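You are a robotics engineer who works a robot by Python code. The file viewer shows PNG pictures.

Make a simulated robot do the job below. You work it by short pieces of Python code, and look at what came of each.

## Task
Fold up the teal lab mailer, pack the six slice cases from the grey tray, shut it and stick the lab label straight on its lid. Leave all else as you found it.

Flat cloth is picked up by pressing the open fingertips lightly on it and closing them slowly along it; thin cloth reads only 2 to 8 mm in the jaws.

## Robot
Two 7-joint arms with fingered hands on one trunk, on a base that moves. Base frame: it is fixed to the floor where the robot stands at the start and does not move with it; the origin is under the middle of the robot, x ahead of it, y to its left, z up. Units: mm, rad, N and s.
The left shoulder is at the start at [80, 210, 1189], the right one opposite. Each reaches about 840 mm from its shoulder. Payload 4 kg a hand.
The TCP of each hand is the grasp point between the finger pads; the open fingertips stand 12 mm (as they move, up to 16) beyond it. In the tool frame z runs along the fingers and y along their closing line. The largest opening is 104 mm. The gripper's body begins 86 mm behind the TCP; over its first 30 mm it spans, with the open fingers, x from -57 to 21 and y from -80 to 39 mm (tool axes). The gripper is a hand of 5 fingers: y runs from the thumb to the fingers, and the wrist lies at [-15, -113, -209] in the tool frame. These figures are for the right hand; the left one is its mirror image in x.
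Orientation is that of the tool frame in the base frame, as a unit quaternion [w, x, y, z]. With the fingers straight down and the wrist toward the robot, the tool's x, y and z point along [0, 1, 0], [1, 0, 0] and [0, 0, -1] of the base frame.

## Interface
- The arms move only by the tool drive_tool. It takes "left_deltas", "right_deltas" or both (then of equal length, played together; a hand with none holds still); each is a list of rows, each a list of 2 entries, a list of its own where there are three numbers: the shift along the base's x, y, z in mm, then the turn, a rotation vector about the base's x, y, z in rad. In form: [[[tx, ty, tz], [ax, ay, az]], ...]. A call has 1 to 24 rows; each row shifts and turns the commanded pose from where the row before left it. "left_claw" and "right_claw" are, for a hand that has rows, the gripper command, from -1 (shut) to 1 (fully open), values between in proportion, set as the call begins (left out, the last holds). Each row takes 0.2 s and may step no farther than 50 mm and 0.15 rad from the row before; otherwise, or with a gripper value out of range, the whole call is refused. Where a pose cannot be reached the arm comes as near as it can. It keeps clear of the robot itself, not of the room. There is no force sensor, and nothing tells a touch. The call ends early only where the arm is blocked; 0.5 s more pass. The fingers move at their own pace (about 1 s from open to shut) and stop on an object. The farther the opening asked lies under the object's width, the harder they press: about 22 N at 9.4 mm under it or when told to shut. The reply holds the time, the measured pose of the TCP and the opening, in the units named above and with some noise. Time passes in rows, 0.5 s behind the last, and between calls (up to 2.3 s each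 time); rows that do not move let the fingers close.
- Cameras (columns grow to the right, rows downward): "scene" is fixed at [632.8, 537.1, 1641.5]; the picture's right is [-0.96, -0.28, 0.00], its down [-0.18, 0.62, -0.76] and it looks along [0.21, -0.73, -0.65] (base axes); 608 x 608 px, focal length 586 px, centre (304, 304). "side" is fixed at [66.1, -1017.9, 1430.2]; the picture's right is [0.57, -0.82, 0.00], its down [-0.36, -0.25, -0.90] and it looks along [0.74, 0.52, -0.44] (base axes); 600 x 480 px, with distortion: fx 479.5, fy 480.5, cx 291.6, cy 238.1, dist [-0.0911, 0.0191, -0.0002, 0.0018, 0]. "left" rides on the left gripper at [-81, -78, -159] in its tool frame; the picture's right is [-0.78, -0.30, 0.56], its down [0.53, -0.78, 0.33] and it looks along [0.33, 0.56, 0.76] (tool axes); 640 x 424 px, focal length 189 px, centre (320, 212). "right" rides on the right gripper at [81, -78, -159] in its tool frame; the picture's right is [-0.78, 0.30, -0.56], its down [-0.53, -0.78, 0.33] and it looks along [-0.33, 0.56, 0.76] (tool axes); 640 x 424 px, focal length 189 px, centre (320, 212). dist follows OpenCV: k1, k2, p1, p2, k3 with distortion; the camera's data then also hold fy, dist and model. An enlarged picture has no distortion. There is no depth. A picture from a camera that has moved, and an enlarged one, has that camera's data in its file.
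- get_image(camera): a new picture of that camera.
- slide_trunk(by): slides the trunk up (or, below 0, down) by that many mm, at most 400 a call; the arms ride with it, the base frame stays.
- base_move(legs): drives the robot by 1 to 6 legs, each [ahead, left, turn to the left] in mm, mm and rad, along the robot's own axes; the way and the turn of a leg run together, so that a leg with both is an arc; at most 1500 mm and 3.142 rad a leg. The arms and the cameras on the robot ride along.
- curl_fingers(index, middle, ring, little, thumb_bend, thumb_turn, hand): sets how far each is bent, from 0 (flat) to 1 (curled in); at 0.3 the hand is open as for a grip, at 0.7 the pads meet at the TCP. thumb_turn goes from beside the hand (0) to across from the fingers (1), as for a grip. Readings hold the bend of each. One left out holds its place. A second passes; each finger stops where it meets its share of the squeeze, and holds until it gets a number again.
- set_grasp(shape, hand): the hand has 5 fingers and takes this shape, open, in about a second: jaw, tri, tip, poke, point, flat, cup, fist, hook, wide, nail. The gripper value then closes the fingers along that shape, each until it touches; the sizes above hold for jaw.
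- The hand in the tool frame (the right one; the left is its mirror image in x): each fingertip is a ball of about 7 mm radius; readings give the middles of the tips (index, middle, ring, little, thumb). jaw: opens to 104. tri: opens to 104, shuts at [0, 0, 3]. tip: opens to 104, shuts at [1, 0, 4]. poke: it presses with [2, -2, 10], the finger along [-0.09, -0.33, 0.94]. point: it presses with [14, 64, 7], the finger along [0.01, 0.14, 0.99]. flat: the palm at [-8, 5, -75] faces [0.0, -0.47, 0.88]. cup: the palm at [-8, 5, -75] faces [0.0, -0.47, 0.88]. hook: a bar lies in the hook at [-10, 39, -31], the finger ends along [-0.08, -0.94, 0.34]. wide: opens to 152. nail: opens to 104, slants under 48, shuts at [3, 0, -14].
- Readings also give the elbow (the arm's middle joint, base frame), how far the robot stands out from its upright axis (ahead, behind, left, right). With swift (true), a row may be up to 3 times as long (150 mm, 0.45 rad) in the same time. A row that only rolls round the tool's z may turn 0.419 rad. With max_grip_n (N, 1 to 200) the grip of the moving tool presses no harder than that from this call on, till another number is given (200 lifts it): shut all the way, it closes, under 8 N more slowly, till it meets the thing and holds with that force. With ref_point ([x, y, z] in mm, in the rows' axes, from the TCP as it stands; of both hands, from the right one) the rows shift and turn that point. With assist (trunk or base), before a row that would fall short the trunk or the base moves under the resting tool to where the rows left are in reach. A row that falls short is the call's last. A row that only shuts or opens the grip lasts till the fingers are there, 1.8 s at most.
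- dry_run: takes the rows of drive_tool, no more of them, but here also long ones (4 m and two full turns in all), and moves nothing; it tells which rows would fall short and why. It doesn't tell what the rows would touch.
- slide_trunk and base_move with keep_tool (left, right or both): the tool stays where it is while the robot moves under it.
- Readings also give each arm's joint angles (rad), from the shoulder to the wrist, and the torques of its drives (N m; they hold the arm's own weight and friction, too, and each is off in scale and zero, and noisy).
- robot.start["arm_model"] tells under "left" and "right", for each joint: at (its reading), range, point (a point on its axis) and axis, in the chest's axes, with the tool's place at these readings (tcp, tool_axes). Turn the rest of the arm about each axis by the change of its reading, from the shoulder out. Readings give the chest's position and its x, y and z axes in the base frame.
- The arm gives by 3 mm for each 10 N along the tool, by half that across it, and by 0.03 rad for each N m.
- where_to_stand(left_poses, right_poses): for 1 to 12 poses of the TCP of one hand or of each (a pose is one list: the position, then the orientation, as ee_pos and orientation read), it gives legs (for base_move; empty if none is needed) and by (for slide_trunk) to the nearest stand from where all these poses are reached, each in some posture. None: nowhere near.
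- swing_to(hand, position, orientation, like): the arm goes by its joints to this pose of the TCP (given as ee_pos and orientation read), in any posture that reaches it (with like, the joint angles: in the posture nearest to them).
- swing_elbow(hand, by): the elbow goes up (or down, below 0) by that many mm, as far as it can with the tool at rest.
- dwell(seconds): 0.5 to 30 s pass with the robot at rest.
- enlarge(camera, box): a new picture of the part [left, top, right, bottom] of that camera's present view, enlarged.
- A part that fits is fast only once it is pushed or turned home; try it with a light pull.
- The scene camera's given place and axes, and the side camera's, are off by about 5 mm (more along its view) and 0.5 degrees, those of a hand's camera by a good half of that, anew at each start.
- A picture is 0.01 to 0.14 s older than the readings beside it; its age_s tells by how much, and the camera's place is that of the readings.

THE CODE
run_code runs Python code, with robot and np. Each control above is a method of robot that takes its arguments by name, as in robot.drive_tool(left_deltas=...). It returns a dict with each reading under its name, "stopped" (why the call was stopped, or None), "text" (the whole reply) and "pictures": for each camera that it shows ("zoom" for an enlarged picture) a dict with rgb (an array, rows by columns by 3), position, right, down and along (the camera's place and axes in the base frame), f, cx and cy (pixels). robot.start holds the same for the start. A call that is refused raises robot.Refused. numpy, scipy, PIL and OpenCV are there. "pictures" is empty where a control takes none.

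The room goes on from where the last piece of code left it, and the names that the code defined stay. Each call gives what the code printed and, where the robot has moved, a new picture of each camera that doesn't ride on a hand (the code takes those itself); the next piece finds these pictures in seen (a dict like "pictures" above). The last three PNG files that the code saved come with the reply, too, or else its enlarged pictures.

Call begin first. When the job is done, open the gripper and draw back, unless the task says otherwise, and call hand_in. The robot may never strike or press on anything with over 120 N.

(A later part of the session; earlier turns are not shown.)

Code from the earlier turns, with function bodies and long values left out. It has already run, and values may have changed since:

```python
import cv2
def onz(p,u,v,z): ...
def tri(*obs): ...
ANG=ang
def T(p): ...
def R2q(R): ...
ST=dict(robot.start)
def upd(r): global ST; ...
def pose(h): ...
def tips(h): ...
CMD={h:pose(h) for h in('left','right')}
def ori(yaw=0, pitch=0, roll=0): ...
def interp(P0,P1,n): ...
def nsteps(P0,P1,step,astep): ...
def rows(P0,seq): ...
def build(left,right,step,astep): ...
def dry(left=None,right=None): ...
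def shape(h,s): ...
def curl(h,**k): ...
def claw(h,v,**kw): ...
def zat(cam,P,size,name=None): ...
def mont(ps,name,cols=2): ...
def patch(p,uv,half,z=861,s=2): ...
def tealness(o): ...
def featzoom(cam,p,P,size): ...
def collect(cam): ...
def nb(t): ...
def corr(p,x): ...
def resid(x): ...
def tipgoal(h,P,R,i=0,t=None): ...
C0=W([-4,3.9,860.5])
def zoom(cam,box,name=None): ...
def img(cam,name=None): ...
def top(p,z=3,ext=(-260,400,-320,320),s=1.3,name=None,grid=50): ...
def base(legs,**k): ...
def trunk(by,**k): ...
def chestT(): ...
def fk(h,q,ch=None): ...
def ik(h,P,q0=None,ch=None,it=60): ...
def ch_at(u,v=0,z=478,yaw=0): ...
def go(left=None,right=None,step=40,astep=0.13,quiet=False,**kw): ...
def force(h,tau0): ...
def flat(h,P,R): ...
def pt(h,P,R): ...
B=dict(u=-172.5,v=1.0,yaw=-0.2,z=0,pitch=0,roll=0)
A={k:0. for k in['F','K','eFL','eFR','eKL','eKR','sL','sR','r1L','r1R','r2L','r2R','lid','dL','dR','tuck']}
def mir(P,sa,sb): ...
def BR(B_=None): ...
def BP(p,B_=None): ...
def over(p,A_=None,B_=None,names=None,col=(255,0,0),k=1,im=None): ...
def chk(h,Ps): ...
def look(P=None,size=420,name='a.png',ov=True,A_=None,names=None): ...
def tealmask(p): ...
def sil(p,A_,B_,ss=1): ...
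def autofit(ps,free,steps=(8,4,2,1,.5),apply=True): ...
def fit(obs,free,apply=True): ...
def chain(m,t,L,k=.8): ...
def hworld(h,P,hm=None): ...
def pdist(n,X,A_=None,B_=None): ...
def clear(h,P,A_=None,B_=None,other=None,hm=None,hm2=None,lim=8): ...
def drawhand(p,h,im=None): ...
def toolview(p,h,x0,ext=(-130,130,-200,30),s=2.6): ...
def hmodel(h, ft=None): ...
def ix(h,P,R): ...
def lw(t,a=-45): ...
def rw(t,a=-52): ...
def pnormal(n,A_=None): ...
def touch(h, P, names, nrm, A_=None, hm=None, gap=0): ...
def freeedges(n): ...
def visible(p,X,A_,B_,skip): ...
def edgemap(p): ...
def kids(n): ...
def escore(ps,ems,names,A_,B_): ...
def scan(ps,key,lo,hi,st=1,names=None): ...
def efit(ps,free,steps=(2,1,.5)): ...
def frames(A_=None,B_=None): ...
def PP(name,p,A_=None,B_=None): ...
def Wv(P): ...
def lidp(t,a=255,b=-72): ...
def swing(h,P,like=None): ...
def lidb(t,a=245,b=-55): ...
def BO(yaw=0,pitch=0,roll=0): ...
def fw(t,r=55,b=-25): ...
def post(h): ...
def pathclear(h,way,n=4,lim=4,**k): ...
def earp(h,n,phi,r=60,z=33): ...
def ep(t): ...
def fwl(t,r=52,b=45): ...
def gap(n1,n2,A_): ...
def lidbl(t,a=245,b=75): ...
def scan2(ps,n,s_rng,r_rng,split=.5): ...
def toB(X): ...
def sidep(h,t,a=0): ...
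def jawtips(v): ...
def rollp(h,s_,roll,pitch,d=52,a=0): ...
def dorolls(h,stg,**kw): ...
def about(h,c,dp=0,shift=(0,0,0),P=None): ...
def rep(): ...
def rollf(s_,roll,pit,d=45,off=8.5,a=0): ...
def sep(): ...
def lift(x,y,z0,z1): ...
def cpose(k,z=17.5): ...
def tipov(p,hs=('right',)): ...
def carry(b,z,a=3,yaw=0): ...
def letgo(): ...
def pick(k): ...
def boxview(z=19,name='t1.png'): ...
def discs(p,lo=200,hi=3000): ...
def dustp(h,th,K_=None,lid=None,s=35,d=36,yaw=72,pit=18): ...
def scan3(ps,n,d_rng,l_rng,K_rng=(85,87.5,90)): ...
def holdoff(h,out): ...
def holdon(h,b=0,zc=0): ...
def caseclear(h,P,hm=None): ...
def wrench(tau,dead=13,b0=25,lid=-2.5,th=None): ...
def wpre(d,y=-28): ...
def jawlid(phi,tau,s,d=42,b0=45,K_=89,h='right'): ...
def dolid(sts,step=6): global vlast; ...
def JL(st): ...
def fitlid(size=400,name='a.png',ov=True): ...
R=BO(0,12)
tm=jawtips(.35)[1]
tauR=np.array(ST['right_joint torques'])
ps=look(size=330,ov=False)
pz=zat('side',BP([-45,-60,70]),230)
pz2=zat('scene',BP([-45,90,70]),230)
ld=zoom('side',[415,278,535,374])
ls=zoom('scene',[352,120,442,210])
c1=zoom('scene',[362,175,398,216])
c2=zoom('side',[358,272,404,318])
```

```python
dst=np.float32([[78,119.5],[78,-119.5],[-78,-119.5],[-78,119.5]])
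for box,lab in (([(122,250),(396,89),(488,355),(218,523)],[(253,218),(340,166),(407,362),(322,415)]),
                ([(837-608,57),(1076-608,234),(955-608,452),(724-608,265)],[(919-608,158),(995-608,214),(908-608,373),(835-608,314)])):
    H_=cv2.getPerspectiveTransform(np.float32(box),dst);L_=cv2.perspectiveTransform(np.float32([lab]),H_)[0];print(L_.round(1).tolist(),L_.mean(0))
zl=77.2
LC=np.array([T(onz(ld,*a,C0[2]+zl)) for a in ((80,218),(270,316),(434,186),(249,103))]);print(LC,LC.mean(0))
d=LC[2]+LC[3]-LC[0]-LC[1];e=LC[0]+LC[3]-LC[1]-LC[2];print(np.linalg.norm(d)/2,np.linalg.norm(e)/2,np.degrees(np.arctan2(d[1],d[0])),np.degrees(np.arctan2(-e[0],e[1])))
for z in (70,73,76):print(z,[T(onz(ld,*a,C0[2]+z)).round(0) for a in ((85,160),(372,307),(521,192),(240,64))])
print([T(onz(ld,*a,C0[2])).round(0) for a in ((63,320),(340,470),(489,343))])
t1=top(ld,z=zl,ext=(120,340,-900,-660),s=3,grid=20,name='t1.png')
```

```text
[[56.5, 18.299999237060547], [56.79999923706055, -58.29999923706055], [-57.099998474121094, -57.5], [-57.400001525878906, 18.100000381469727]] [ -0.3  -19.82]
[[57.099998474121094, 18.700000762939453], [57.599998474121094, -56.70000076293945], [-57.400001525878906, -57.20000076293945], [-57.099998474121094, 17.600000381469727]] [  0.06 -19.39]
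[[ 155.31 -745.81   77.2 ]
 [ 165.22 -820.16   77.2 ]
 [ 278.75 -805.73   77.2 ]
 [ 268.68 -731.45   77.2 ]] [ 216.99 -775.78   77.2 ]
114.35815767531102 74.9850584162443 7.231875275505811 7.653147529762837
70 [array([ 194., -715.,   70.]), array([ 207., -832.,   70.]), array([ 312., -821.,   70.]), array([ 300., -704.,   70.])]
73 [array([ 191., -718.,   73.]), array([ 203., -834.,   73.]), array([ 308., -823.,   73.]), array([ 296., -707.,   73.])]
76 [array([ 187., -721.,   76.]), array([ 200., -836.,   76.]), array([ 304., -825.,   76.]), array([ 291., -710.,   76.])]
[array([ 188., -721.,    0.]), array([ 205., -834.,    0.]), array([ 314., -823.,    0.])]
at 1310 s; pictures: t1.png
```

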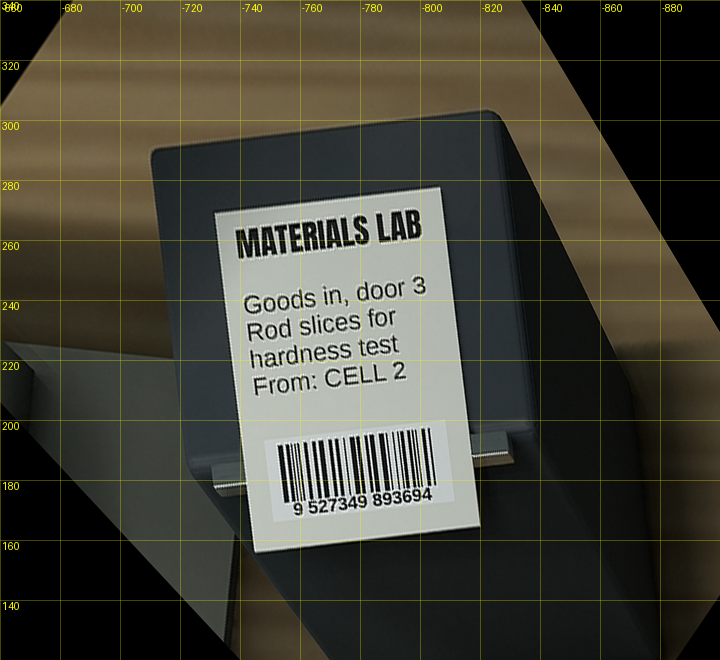

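```python
LY=7.4;LCEN=LC.mean(0);eL=np.array([np.cos(np.radians(LY)),np.sin(np.radians(LY)),0])
def lpose(along=13,pit=60,dz=0):
    R=ori(LY,pit);return (LCEN+eL*(along-57.2)+[0,0,dz]-R.apply([0,0,3.3]),R)
for u,v,z in ((-570,-450,383),(-600,-450,383),(-600,-500,383),(-630,-500,383)):
    ch=ch_at(u,v,z);q=np.array([.8,.7,-.9,1.4,1,-1.2,0]);out=[]
    for P in ((np.array([-100,-750,220.]),ori(10,20)),lpose(-100,45,60),lpose(-50,60),lpose(13),lpose(0,60,50)):
        q,e,a=ik('right',P,q,ch=ch);out.append(f'{e:.0f}');
    print(u,v,out,q.round(2))
go(left=(np.array([-230,520,220.]),ori(-30,10)),right=(np.array([-130,-310,230.]),ori(15,5)),step=35,quiet=True)
shape('right','tri');claw('right',-.45)
base([[-30,-450,0]]);post('right');post('left')
way=[(np.array([-60,-770,220.]),ori(10,20)),lpose(-100,45,70),lpose(-50,60,0)]
dry(right=way+[lpose(13)])
```

```text
-570 -450 ['0', '0', '0', '0', '0'] [ 0.66  0.63 -0.55  0.96  2.34 -0.39 -2.01]
-600 -450 ['0', '0', '0', '0', '0'] [ 0.53  0.72 -0.39  0.79  2.34 -0.44 -2.09]
-600 -500 ['0', '0', '0', '0', '0'] [ 0.77  1.   -1.53  0.89  1.21  0.44 -0.12]
-630 -500 ['0', '0', '0', '0', '0'] [ 0.64  1.05 -1.52  0.69  1.15  0.48  0.03]
robot [-597.96 -468.5 ] -0.03575208511529833
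right [1.515, 1.574, -1.356, 2.072, 1.45, -1.056, 0.342] elbow [-526.41 -978.52  376.  ] chest [-599.11 -469.16  379.2 ]
left [1.737, 1.141, -0.813, 1.353, -1.468, 1.745, 2.166] elbow [-578.68    3.53  239.6 ] chest [-599.11 -469.16  379.2 ]
every row is in reach
right fingertips at the last pose, as now bent (base frame): [[775.0, -857.0, 955.0], [771.0, -875.0, 956.0], [704.0, -875.0, 961.0], [694.0, -885.0, 963.0], [751.0, -860.0, 919.0]]
at 1320 s; pictures: scene, side
```

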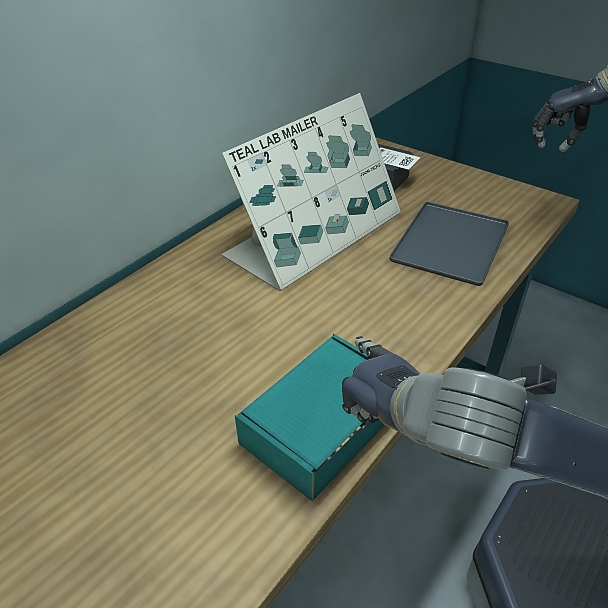

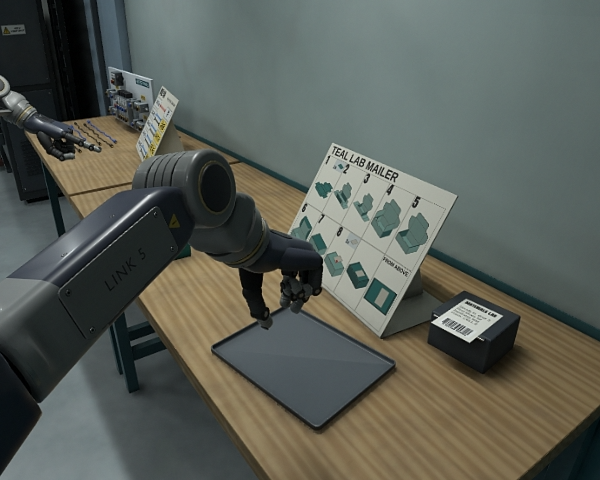

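```python
way=[(np.array([-60,-770,220.]),ori(10,20)),lpose(-90,45,70),lpose(-45,57,25)]
go(right=way,step=25,astep=.1);post('right');print(ST['right_fingertips'])
p,R=pose('right');print('wrist',p+R.apply([-15,-113,-209]))
ps=look(P=np.array([60,-780,60.]),size=420,ov=False)
```

```text
right at [ 113.51 -789.96  104.9 ] err [ 0.62 -0.66  0.9 ] aerr [-0.3  0.1  0.1] w 27.9
right [0.97, 0.806, -1.321, 1.049, 0.501, 0.272, 0.284] elbow [-415.7  -863.42  168.9 ] chest [-598.   -467.02  378.2 ]
[[7.9, 21.3, 3.7], [-8.7, 22.9, 4.2], [-24.5, -6.6, -54.8], [-37.5, -7.8, -62.4], [-0.3, -21.1, 2.6]]
wrist [-119.32 -835.5   124.66]
at 1324 s; pictures: scene, side, a.png
```

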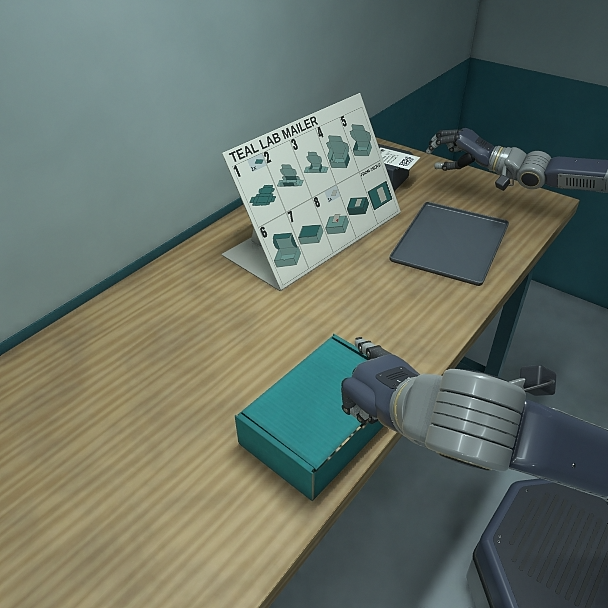

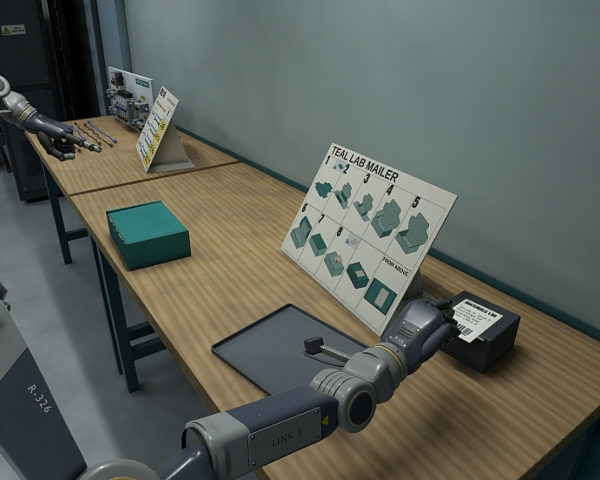

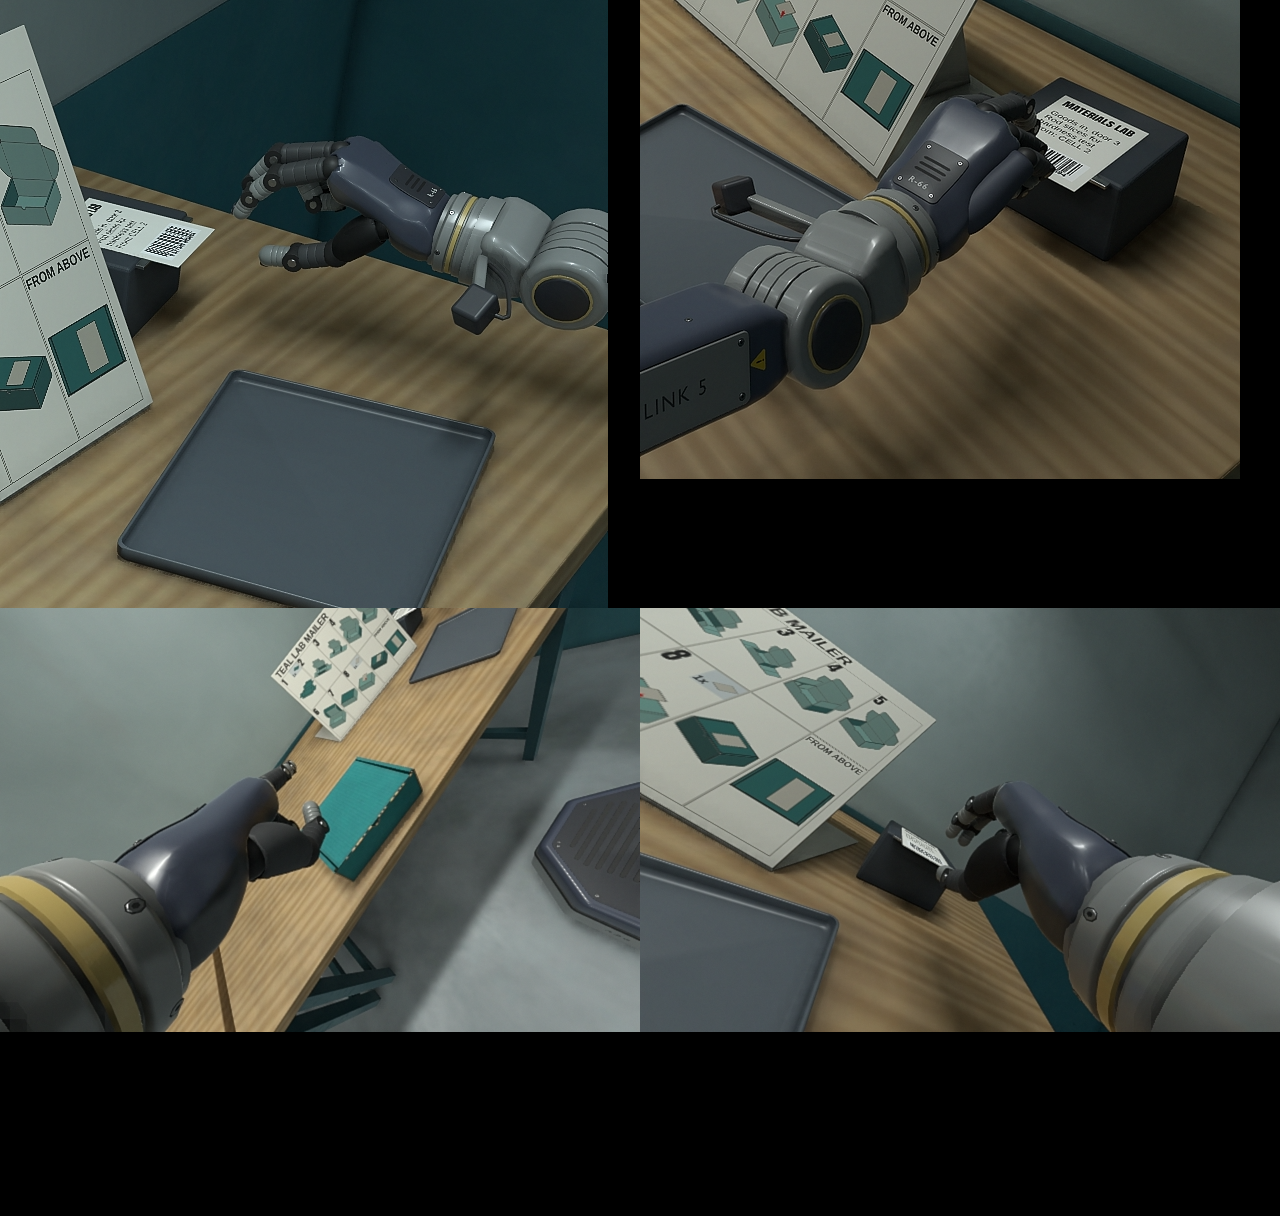

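```python
go(right=[lpose(-30,63,0)],step=10,quiet=True)
e=pose('right')[0]-CMD['right'][0];print(e)
P=lpose(15,63);go(right=(P[0]-.6*e,P[1]),step=8);print(tips('right')[[0,1,4]],pose('right')[0]-P[0])
p,R=pose('right');print('wrist',p+R.apply([-15,-113,-209]));post('right')
ps=look(P=np.array([175,-780,75.]),size=170,ov=False);mont([tipov(ps[0]),tipov(ps[1]),ps[2],zat('right',np.array([175,-780,75.]),150)],'a.png')
```

```text
[ 2.03 -1.31  0.7 ]
right at [ 171.43 -781.24   78.1 ] err [ 0.42 -0.42 -0.18] aerr [-0.1 -0.2 -0.2] w 27.9
[[ 183.23 -771.75   95.44]
 [ 186.47 -788.07   96.67]
 [ 164.35 -782.47   58.09]] [-0.8   0.36 -0.6 ]
wrist [ -62.31 -825.91   71.39]
right [0.595, 0.883, -1.175, 0.517, 0.552, 0.628, 0.318] elbow [-344.41 -823.64  179.1 ] chest [-597.14 -467.87  379.7 ]
at 1326 s; pictures: scene, side, a.png
```

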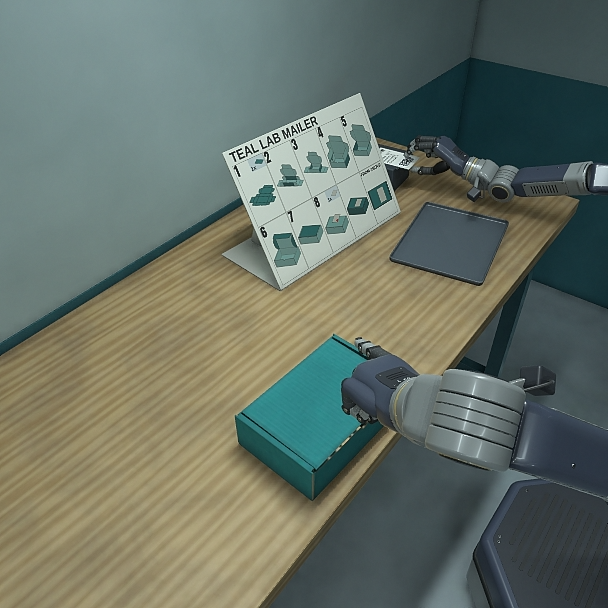

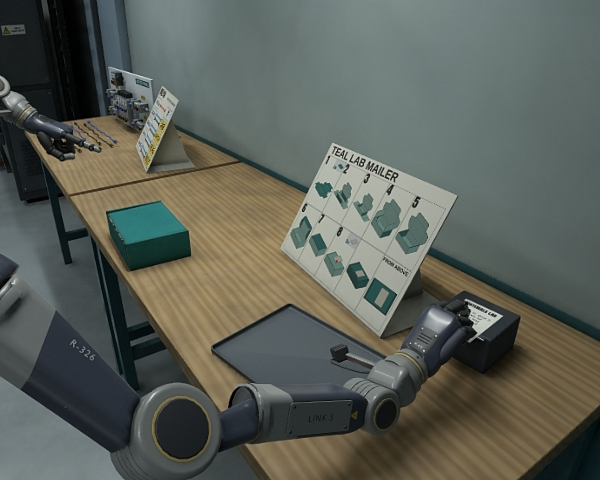

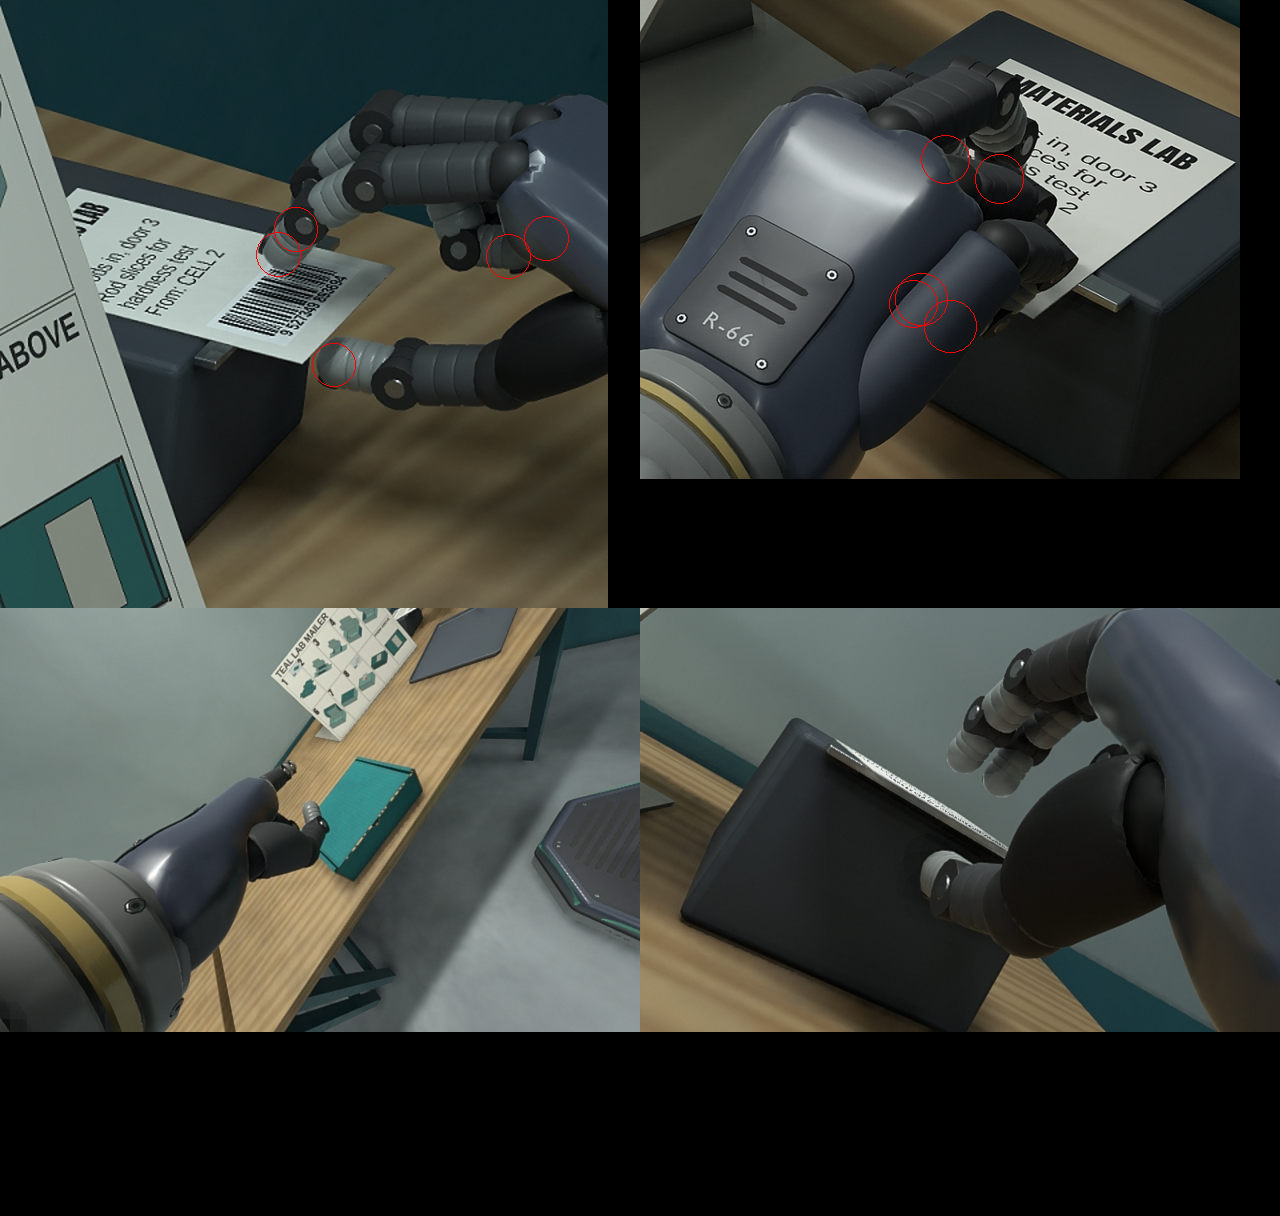

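```python
go(right=(CMD['right'][0]+eL*2.5+[0,0,.5],None),quiet=True)
claw('right',-1,max_grip_n=14);upd(robot.dwell(seconds=1));print(ST['right_gripper_width'],ST['right_fingertips'])
l0=look(P=np.array([190,-780,75.]),size=190,ov=False);z0=zat('right',np.array([175,-780,75.]),150)
tauR=np.array(ST['right_joint torques'])
go(right=(CMD['right'][0]+[0,0,10],None),step=3);print(force('right',tauR).round(1))
l1=look(P=np.array([190,-780,75.]),size=190,ov=False);z1=zat('right',np.array([175,-780,80.]),150)
mont([l0[0],l1[0],l0[1],l1[1],z0,z1],'a.png')
```

```text
0.1 [[8.8, 5.2, 3.0], [-10.0, 5.3, 3.7], [-24.9, -7.1, -64.5], [-36.4, -6.9, -70.4], [-0.1, -7.5, 3.2]]
right at [ 174.82 -781.97   88.2 ] err [ 1.33 -1.48 -0.58] aerr [-0.1 -0.3 -0.1] w 0.1
[ 1.9 -0.6 -2.7]
at 1331 s; pictures: scene, side, a.png
```

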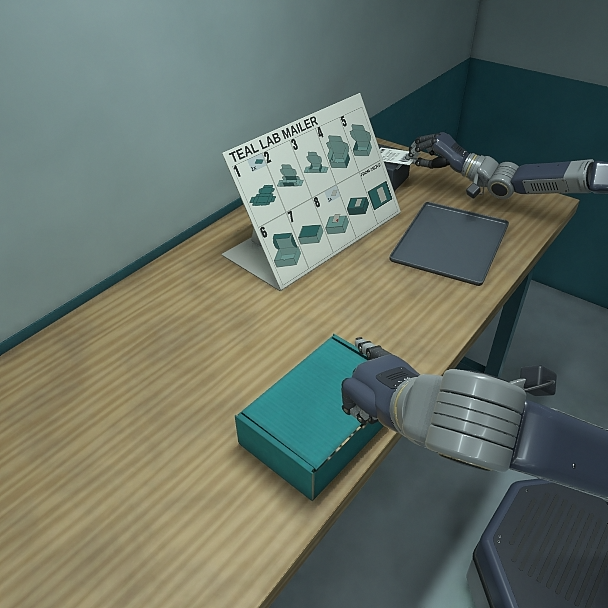

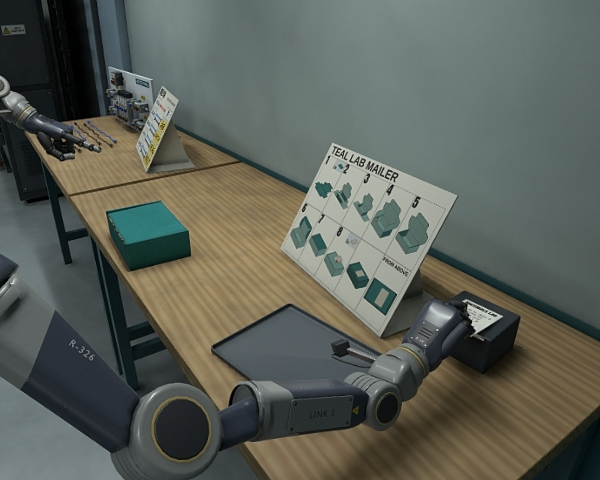

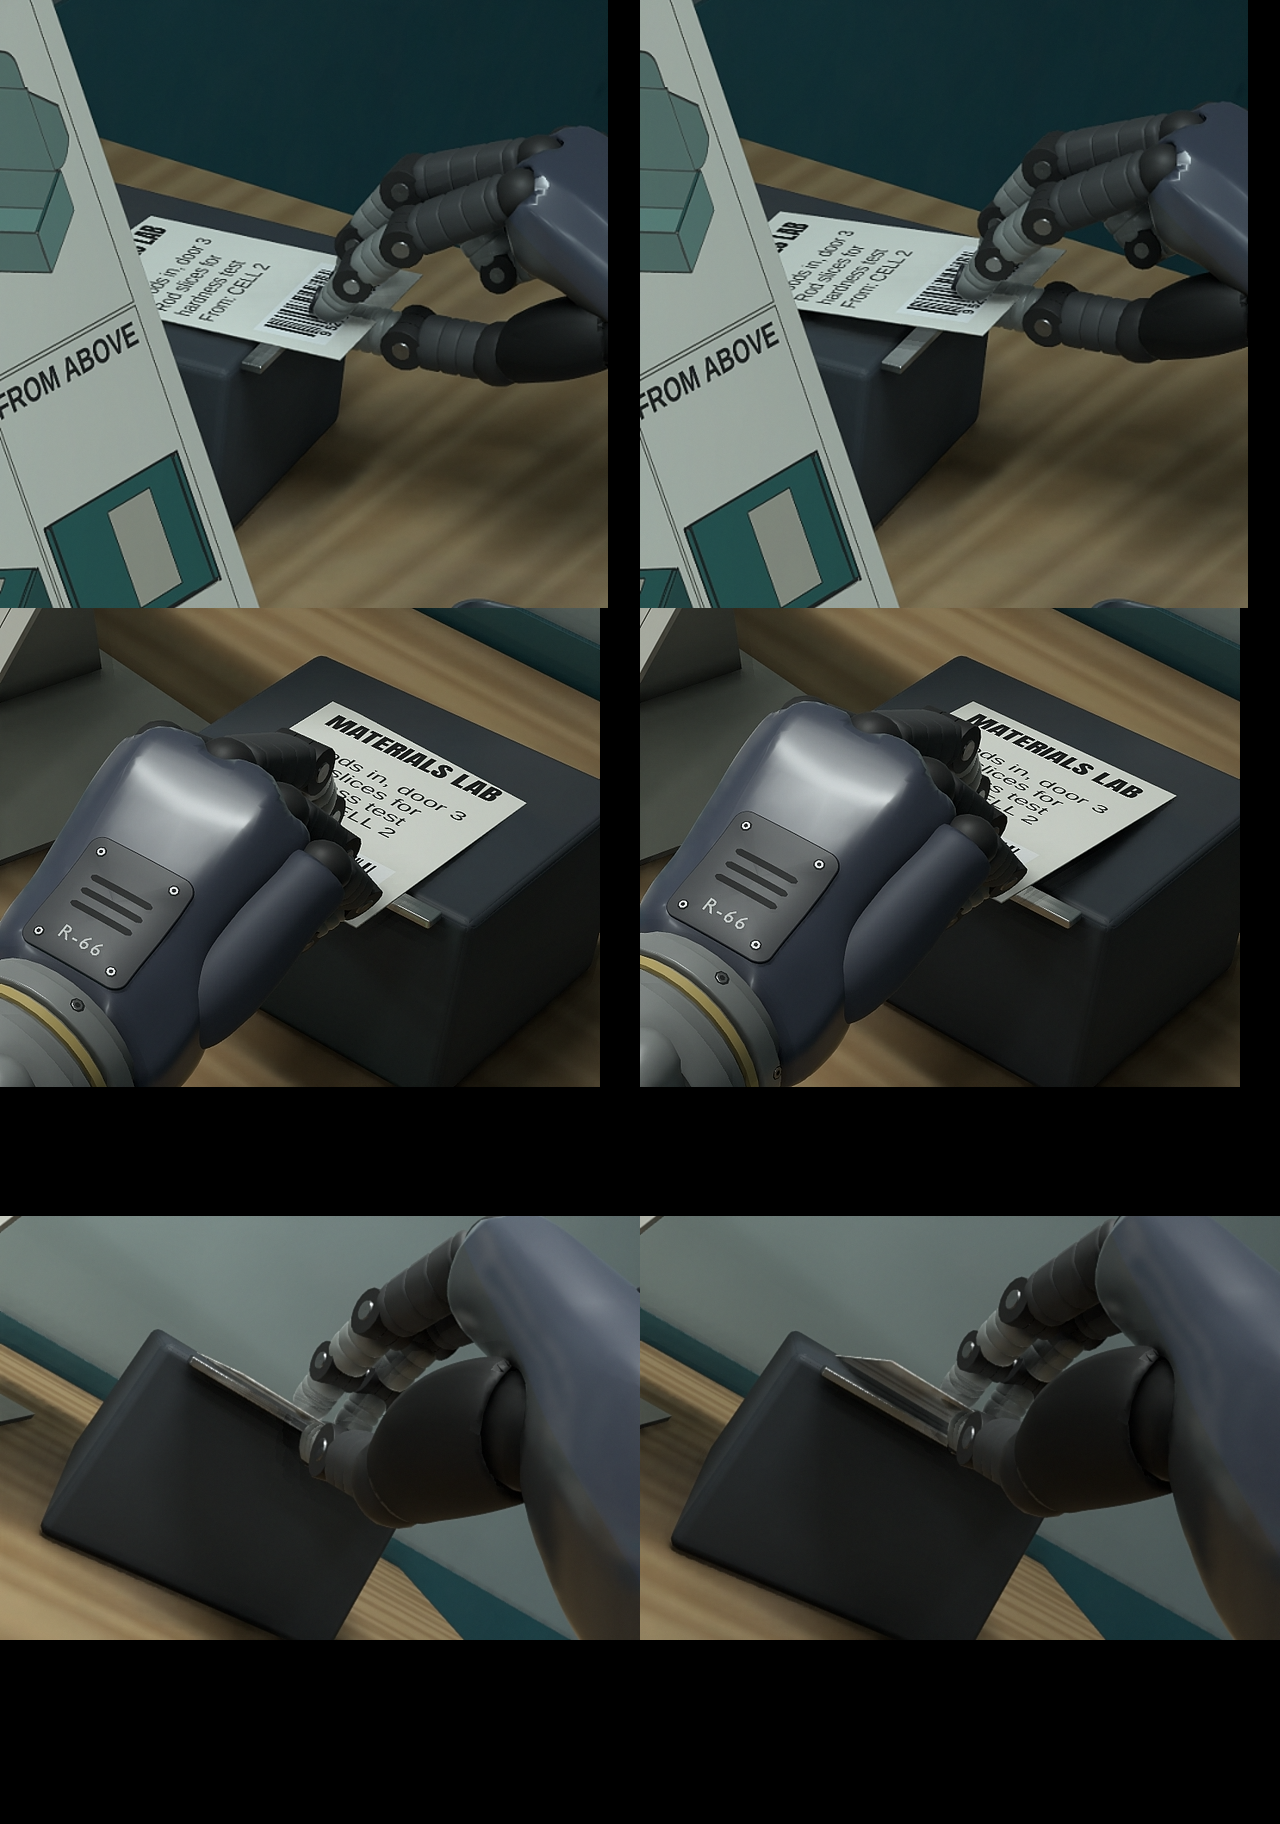

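```python
go(right=(CMD['right'][0]+[0,0,15],None),step=4,quiet=True)
l0=look(P=np.array([200,-780,95.]),size=200,ov=False)
go(right=(CMD['right'][0]+[0,0,45],None),step=6,quiet=True);print(ST['right_gripper_width'],ST['right_fingertips'])
l1=look(P=np.array([200,-780,120.]),size=200,ov=False);z1=zat('right',np.array([200,-780,130.]),170)
mont([l0[0],l1[0],l0[1],l1[1],z1],'a.png')
```

```text
0.0 [[8.8, 5.2, 3.0], [-9.2, 4.2, 2.9], [-24.7, -4.0, -65.0], [-36.6, -5.3, -70.3], [0.3, -5.3, 2.1]]
at 1334 s; pictures: scene, side, a.png
```

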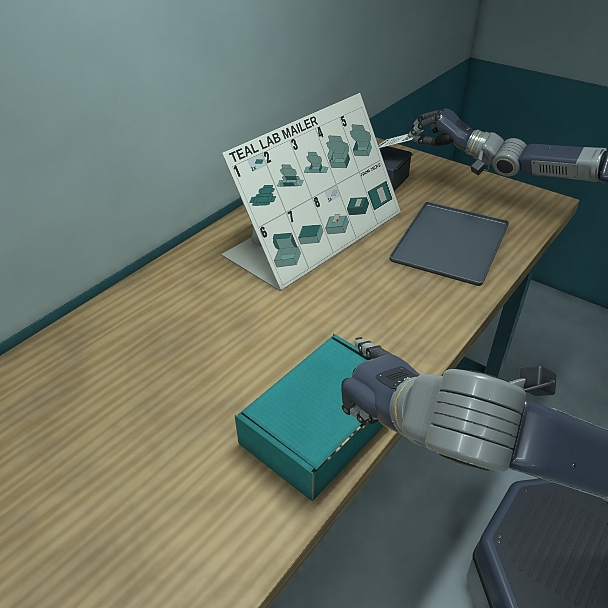

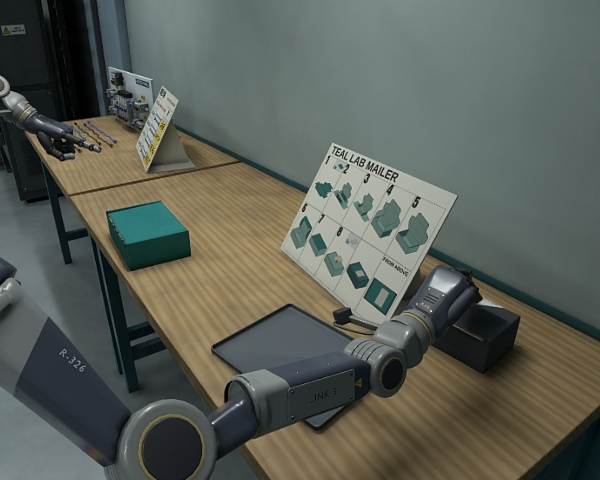

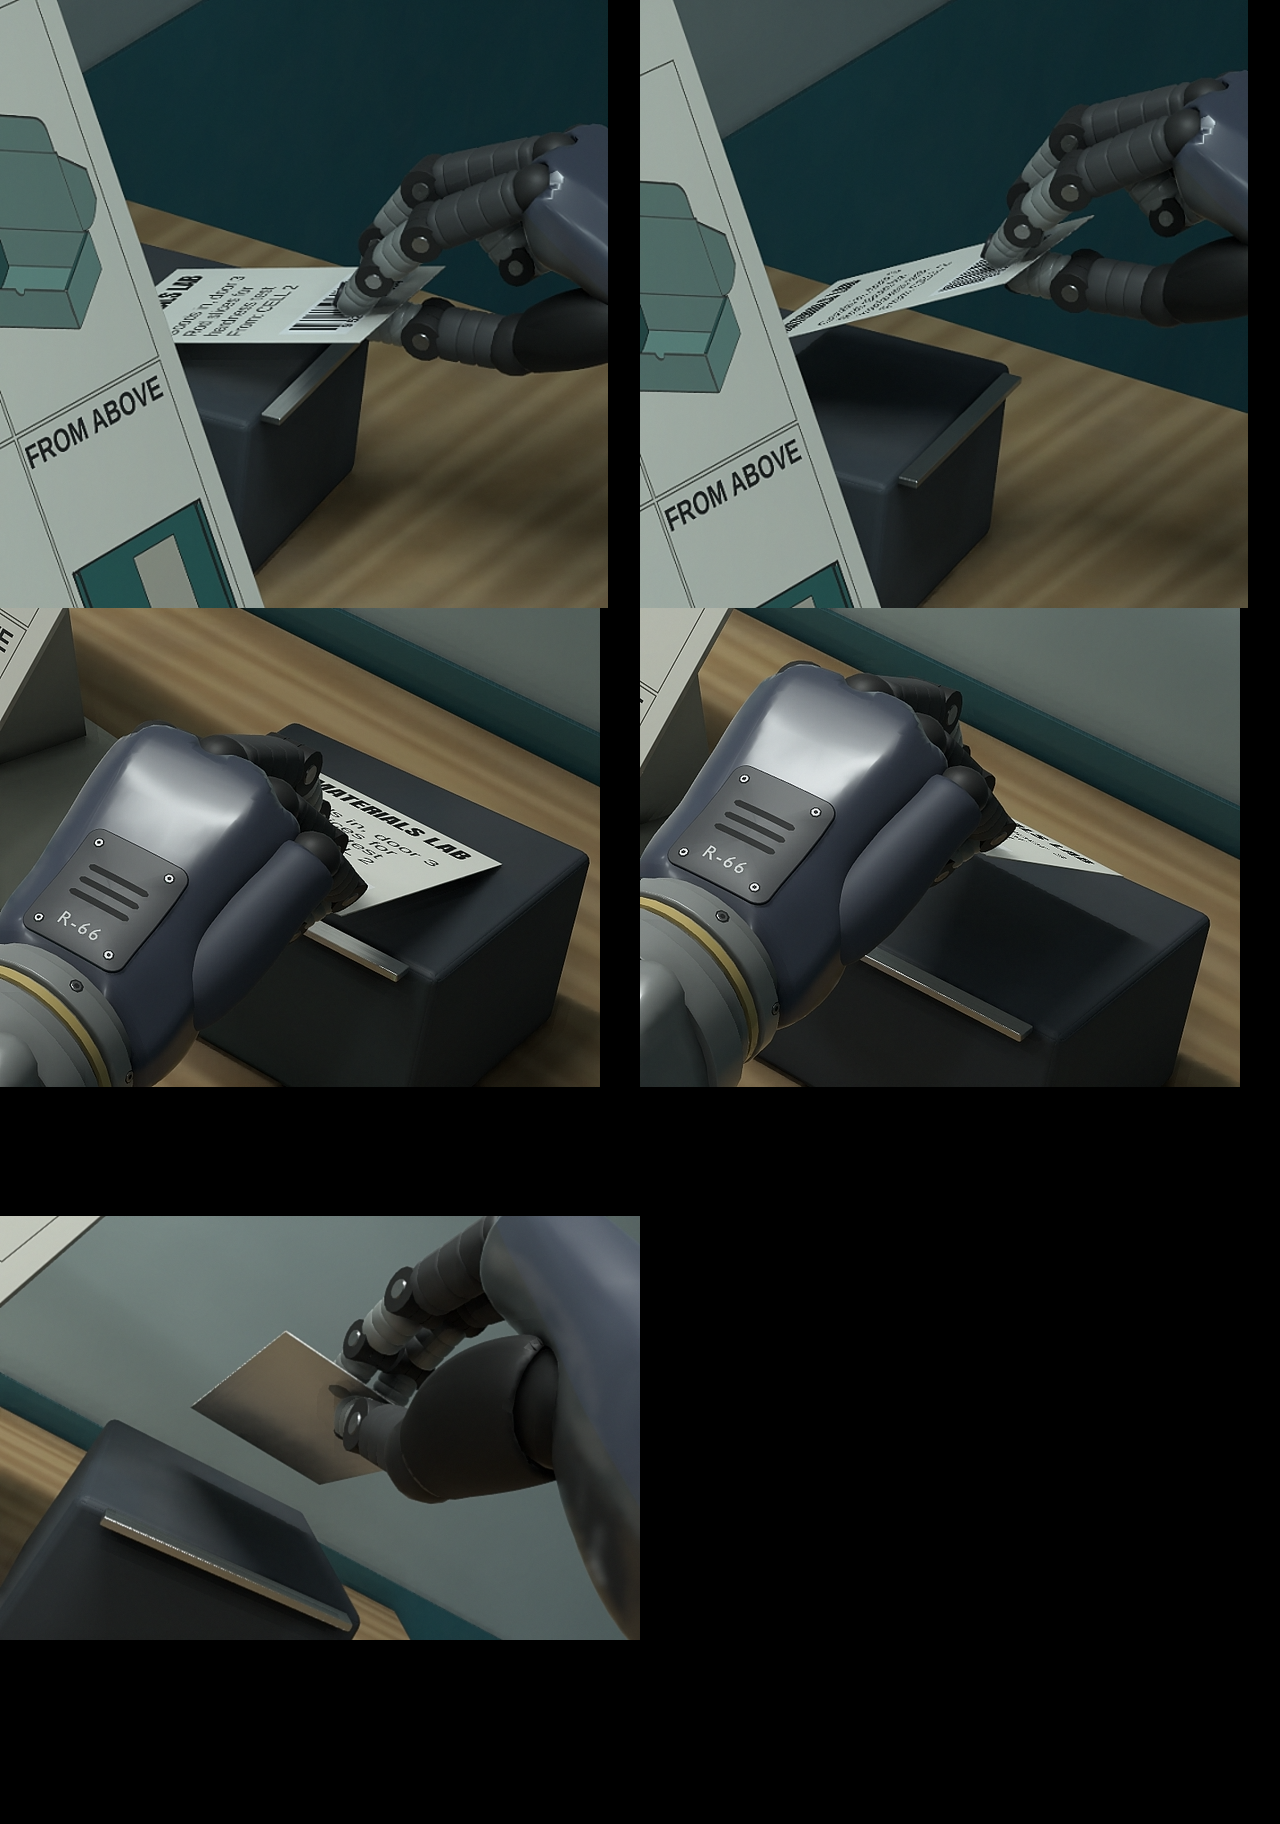

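```python
print(pose('right'), pose('left'))
print(tips('right'))
print(B, A)
print({k:v for k,v in ST.items() if k not in ('text','pictures')})
ps=[img(c) for c in ['scene','side','left','right']]
mont([p['rgb'] for p in ps],'m.png')
```

```text
(array([ 174.49, -781.67,  148.1 ]), Rotation.from_matrix(array([[-0.12,  0.45,  0.88],
                            [ 0.99,  0.06,  0.11],
                            [-0.  ,  0.89, -0.45]]))) (array([-261.9 ,   75.38,  221.6 ]), Rotation.from_matrix(array([[ 0.5 ,  0.86,  0.15],
                            [ 0.87, -0.49, -0.09],
                            [-0.  ,  0.17, -0.99]])))
[[ 178.39 -772.31  151.36]
 [ 180.08 -790.24  150.54]
 [ 118.26 -813.56  174.03]
 [ 114.47 -826.03  175.29]
 [ 173.93 -781.44  142.42]]
{'u': -108.5, 'v': -18.5, 'yaw': -3.5999999999999974, 'z': 0, 'pitch': 0, 'roll': 0} {'F': 89.0, 'K': 90, 'eFL': 90, 'eFR': 90, 'eKL': 90, 'eKR': 90, 'sL': 90, 'sR': 90.0, 'r1L': 90, 'r1R': 90, 'r2L': 90, 'r2R': 90, 'lid': 91.0, 'dL': 95, 'dR': 93, 'tuck': 90}
{'stopped': None, 'clock': 1334.1, 'left_ee_pos': [661.9, 93.9, 1082.1], 'left_orientation': [0.082, 0.938, 0.335, 0.027], 'left_gripper_width': 52.6, 'left_shape': 'fingers', 'left_bend': [0.0, 1.0, 1.0, 1.0, 0.98, 0.87], 'left_fingertips': [[-11.4, 99.0, -28.1], [10.6, -6.6, -57.6], [25.7, -9.4, -63.1], [37.3, -9.4, -66.3], [-16.8, 30.9, -26.5]], 'left_joint angles': [1.738, 1.141, -0.812, 1.353, -1.466, 1.747, 2.166], 'left_joint torques': [0.25, 12.06, 2.17, 6.06, 0.86, -0.41, -0.03], 'left_elbow': [340.2, 138.4, 1103.6], 'right_ee_pos': [762.3, -862.6, 1008.6], 'right_orientation': [0.412, 0.671, 0.526, 0.322], 'right_gripper_width': 0.0, 'right_shape': 'tri', 'right_bend': [0.71, 0.71, 1.0, 1.0, 0.7, 1.0], 'right_fingertips': [[8.8, 5.2, 3.0], [-9.2, 4.2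, 2.9], [-24.7, -4.0, -65.0], [-36.6, -5.3, -70.3], [0.3, -5.3, 2.1]], 'right_joint angles': [0.714, 0.913, -1.15, 0.794, 0.532, 0.396, 0.293], 'right_joint torques': [0.73, 15.05, 4.2, 5.0, 0.15, 1.29, 0.12], 'right_elbow': [241.7, -731.4, 1054.0], 'trunk travel left (down, up)': [-615.0, 225.0], 'robot x, y, heading': [153.3, -293.5, -0.367], 'stands out': [793.0, 270.0, 691.0, 448.0], 'chest position': [154.1, -293.2, 1240.2], 'chest axes': [[0.9324, -0.3613, -0.0022], [0.3613, 0.9325, -0.0007], [0.0023, -0.0001, 1.0]], 'arm_model': {'left': {'at': [-0.11275, 0.97232, -0.00646, 1.68861, -0.07295, -2.01586, 0.06493], 'range': [[-1.8675, 1.8675], [-1.15192, 2.16421], [-2.56563, 2.56563], [0.03491, 2.56563], [-2.86234, 2.86234], [-2.00713, 2.00713], [-3.00197, 3.00197]], 'point': [[76.3, 210.2, 70.3], [76.5, 210.2, 0.3], [150.6, 201.8, -50.2], [312.2, 183.7, -184.6], [338.3, 180.1, -90.1], [431.4, 168.2, 91.0], [473.8, 168.2, 35.3]], 'axis': [[-0.0029, 0.0002, 1.0], [-0.1126, -0.9936, -0.0002], [-0.8226, 0.0931, 0.561], [-0.1162, -0.9932, -0.0056], [-0.4561, 0.0584, -0.888], [-0.0516, -0.9979, -0.0391], [-0.6055, 0.0002, 0.7958]], 'slides': [False, False, False, False, False, False, False], 'tcp': [545.8, 153.1, -117.7], 'tool_axes': [[0.0, 1.0, -0.0002], [1.0, 0.0, 0.0047], [0.0047, -0.0002, -1.0]]}, 'right': {'at': [-0.04503, 0.68015, 0.18623, 1.85075, -0.03491, -1.87797, -0.16074], 'range': [[-1.8675, 1.8675], [-1.15192, 2.16421], [-2.56563, 2.56563], [0.03491, 2.56563], [-2.86234, 2.86234], [-2.00713, 2.00713], [-3.00197, 3.00197]], 'point': [[76.3, -209.8, 70.4], [76.5, -209.8, 0.4], [133.3, -207.3, -69.4], [250.3, -198.3, -244.7], [288.2, -212.7, -155.4], [403.6, -243.7, 9.9], [446.0, -243.8, -45.8]], 'axis': [[0.0029, -0.0002, -1.0], [0.0451, -0.999, 0.0003], [0.6306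, 0.0282, -0.7756], [-0.0991, -0.9882, -0.1166], [0.5656, -0.1523, 0.8105], [-0.1276, -0.9871, -0.0965], [0.6057, -0.0005, -0.7957]], 'slides': [False, False, False, False, False, False, False], 'tcp': [518.1, -228.9, -198.8], 'tool_axes': [[0.0003, 1.0, -0.0004], [1.0, -0.0003, 0.0048], [0.0048, -0.0004, -1.0]]}}, "left joints allow a turn about the tool's z of": [1.396, -0.873], "right joints allow a turn about the tool's z of": [0.524, -5.061], 'left hand out of reach, approached as far as the arm can': 'row 4 (row 4: joint 4 at its end (1 is at the shoulder); short by 25.0 mm and 0.105 rad)', 'right hand out of reach, approached as far as the arm can': 'row 1'}
at 1334 s; pictures: m.png
```

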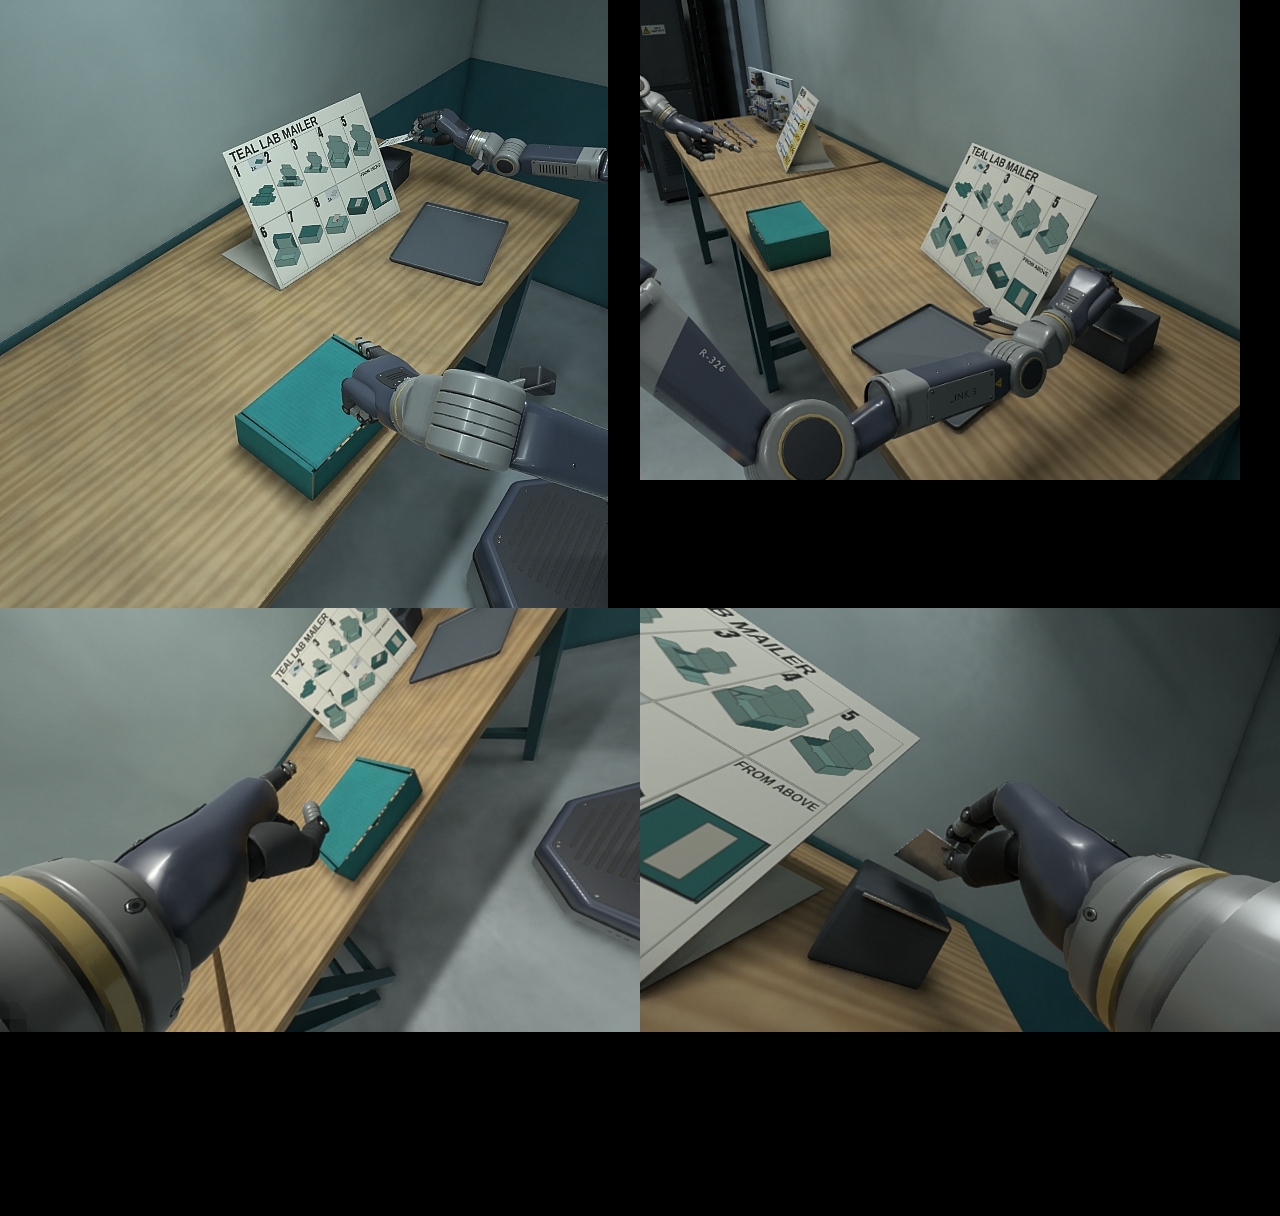

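```python
print(np.degrees(ST['robot x, y, heading'][2]-ANG), T([632.8,537.1,1641.5]), T([66.1,-1017.9,1430.2]))
p,R=pose('right')
go(right=[(p+[-10,0,35],R),(p+[-190,-10,40],ori(7.4,66))],step=15)
post('right')
base([[-120,0,0]])
ps=look(pose('right')[0]+[40,0,-10],300,ov=False)
```

```text
-0.03575208511529833 [-447.84  478.74  781.  ] [ -419.87 -1176.07   569.7 ]
right at [ -17.25 -792.8   187.9 ] err [-1.74 -1.13 -0.2 ] aerr [ 0.   0.1 -0.3] w 0.0
right [1.607, 0.686, -1.632, 1.655, 0.382, 0.209, 0.311] elbow [-551.95 -870.07  147.4 ] chest [-599.36 -467.65  379.  ]
robot [-722.52 -467.99] 0.07883947391086642
at 1340 s; pictures: scene, side, a.png
```

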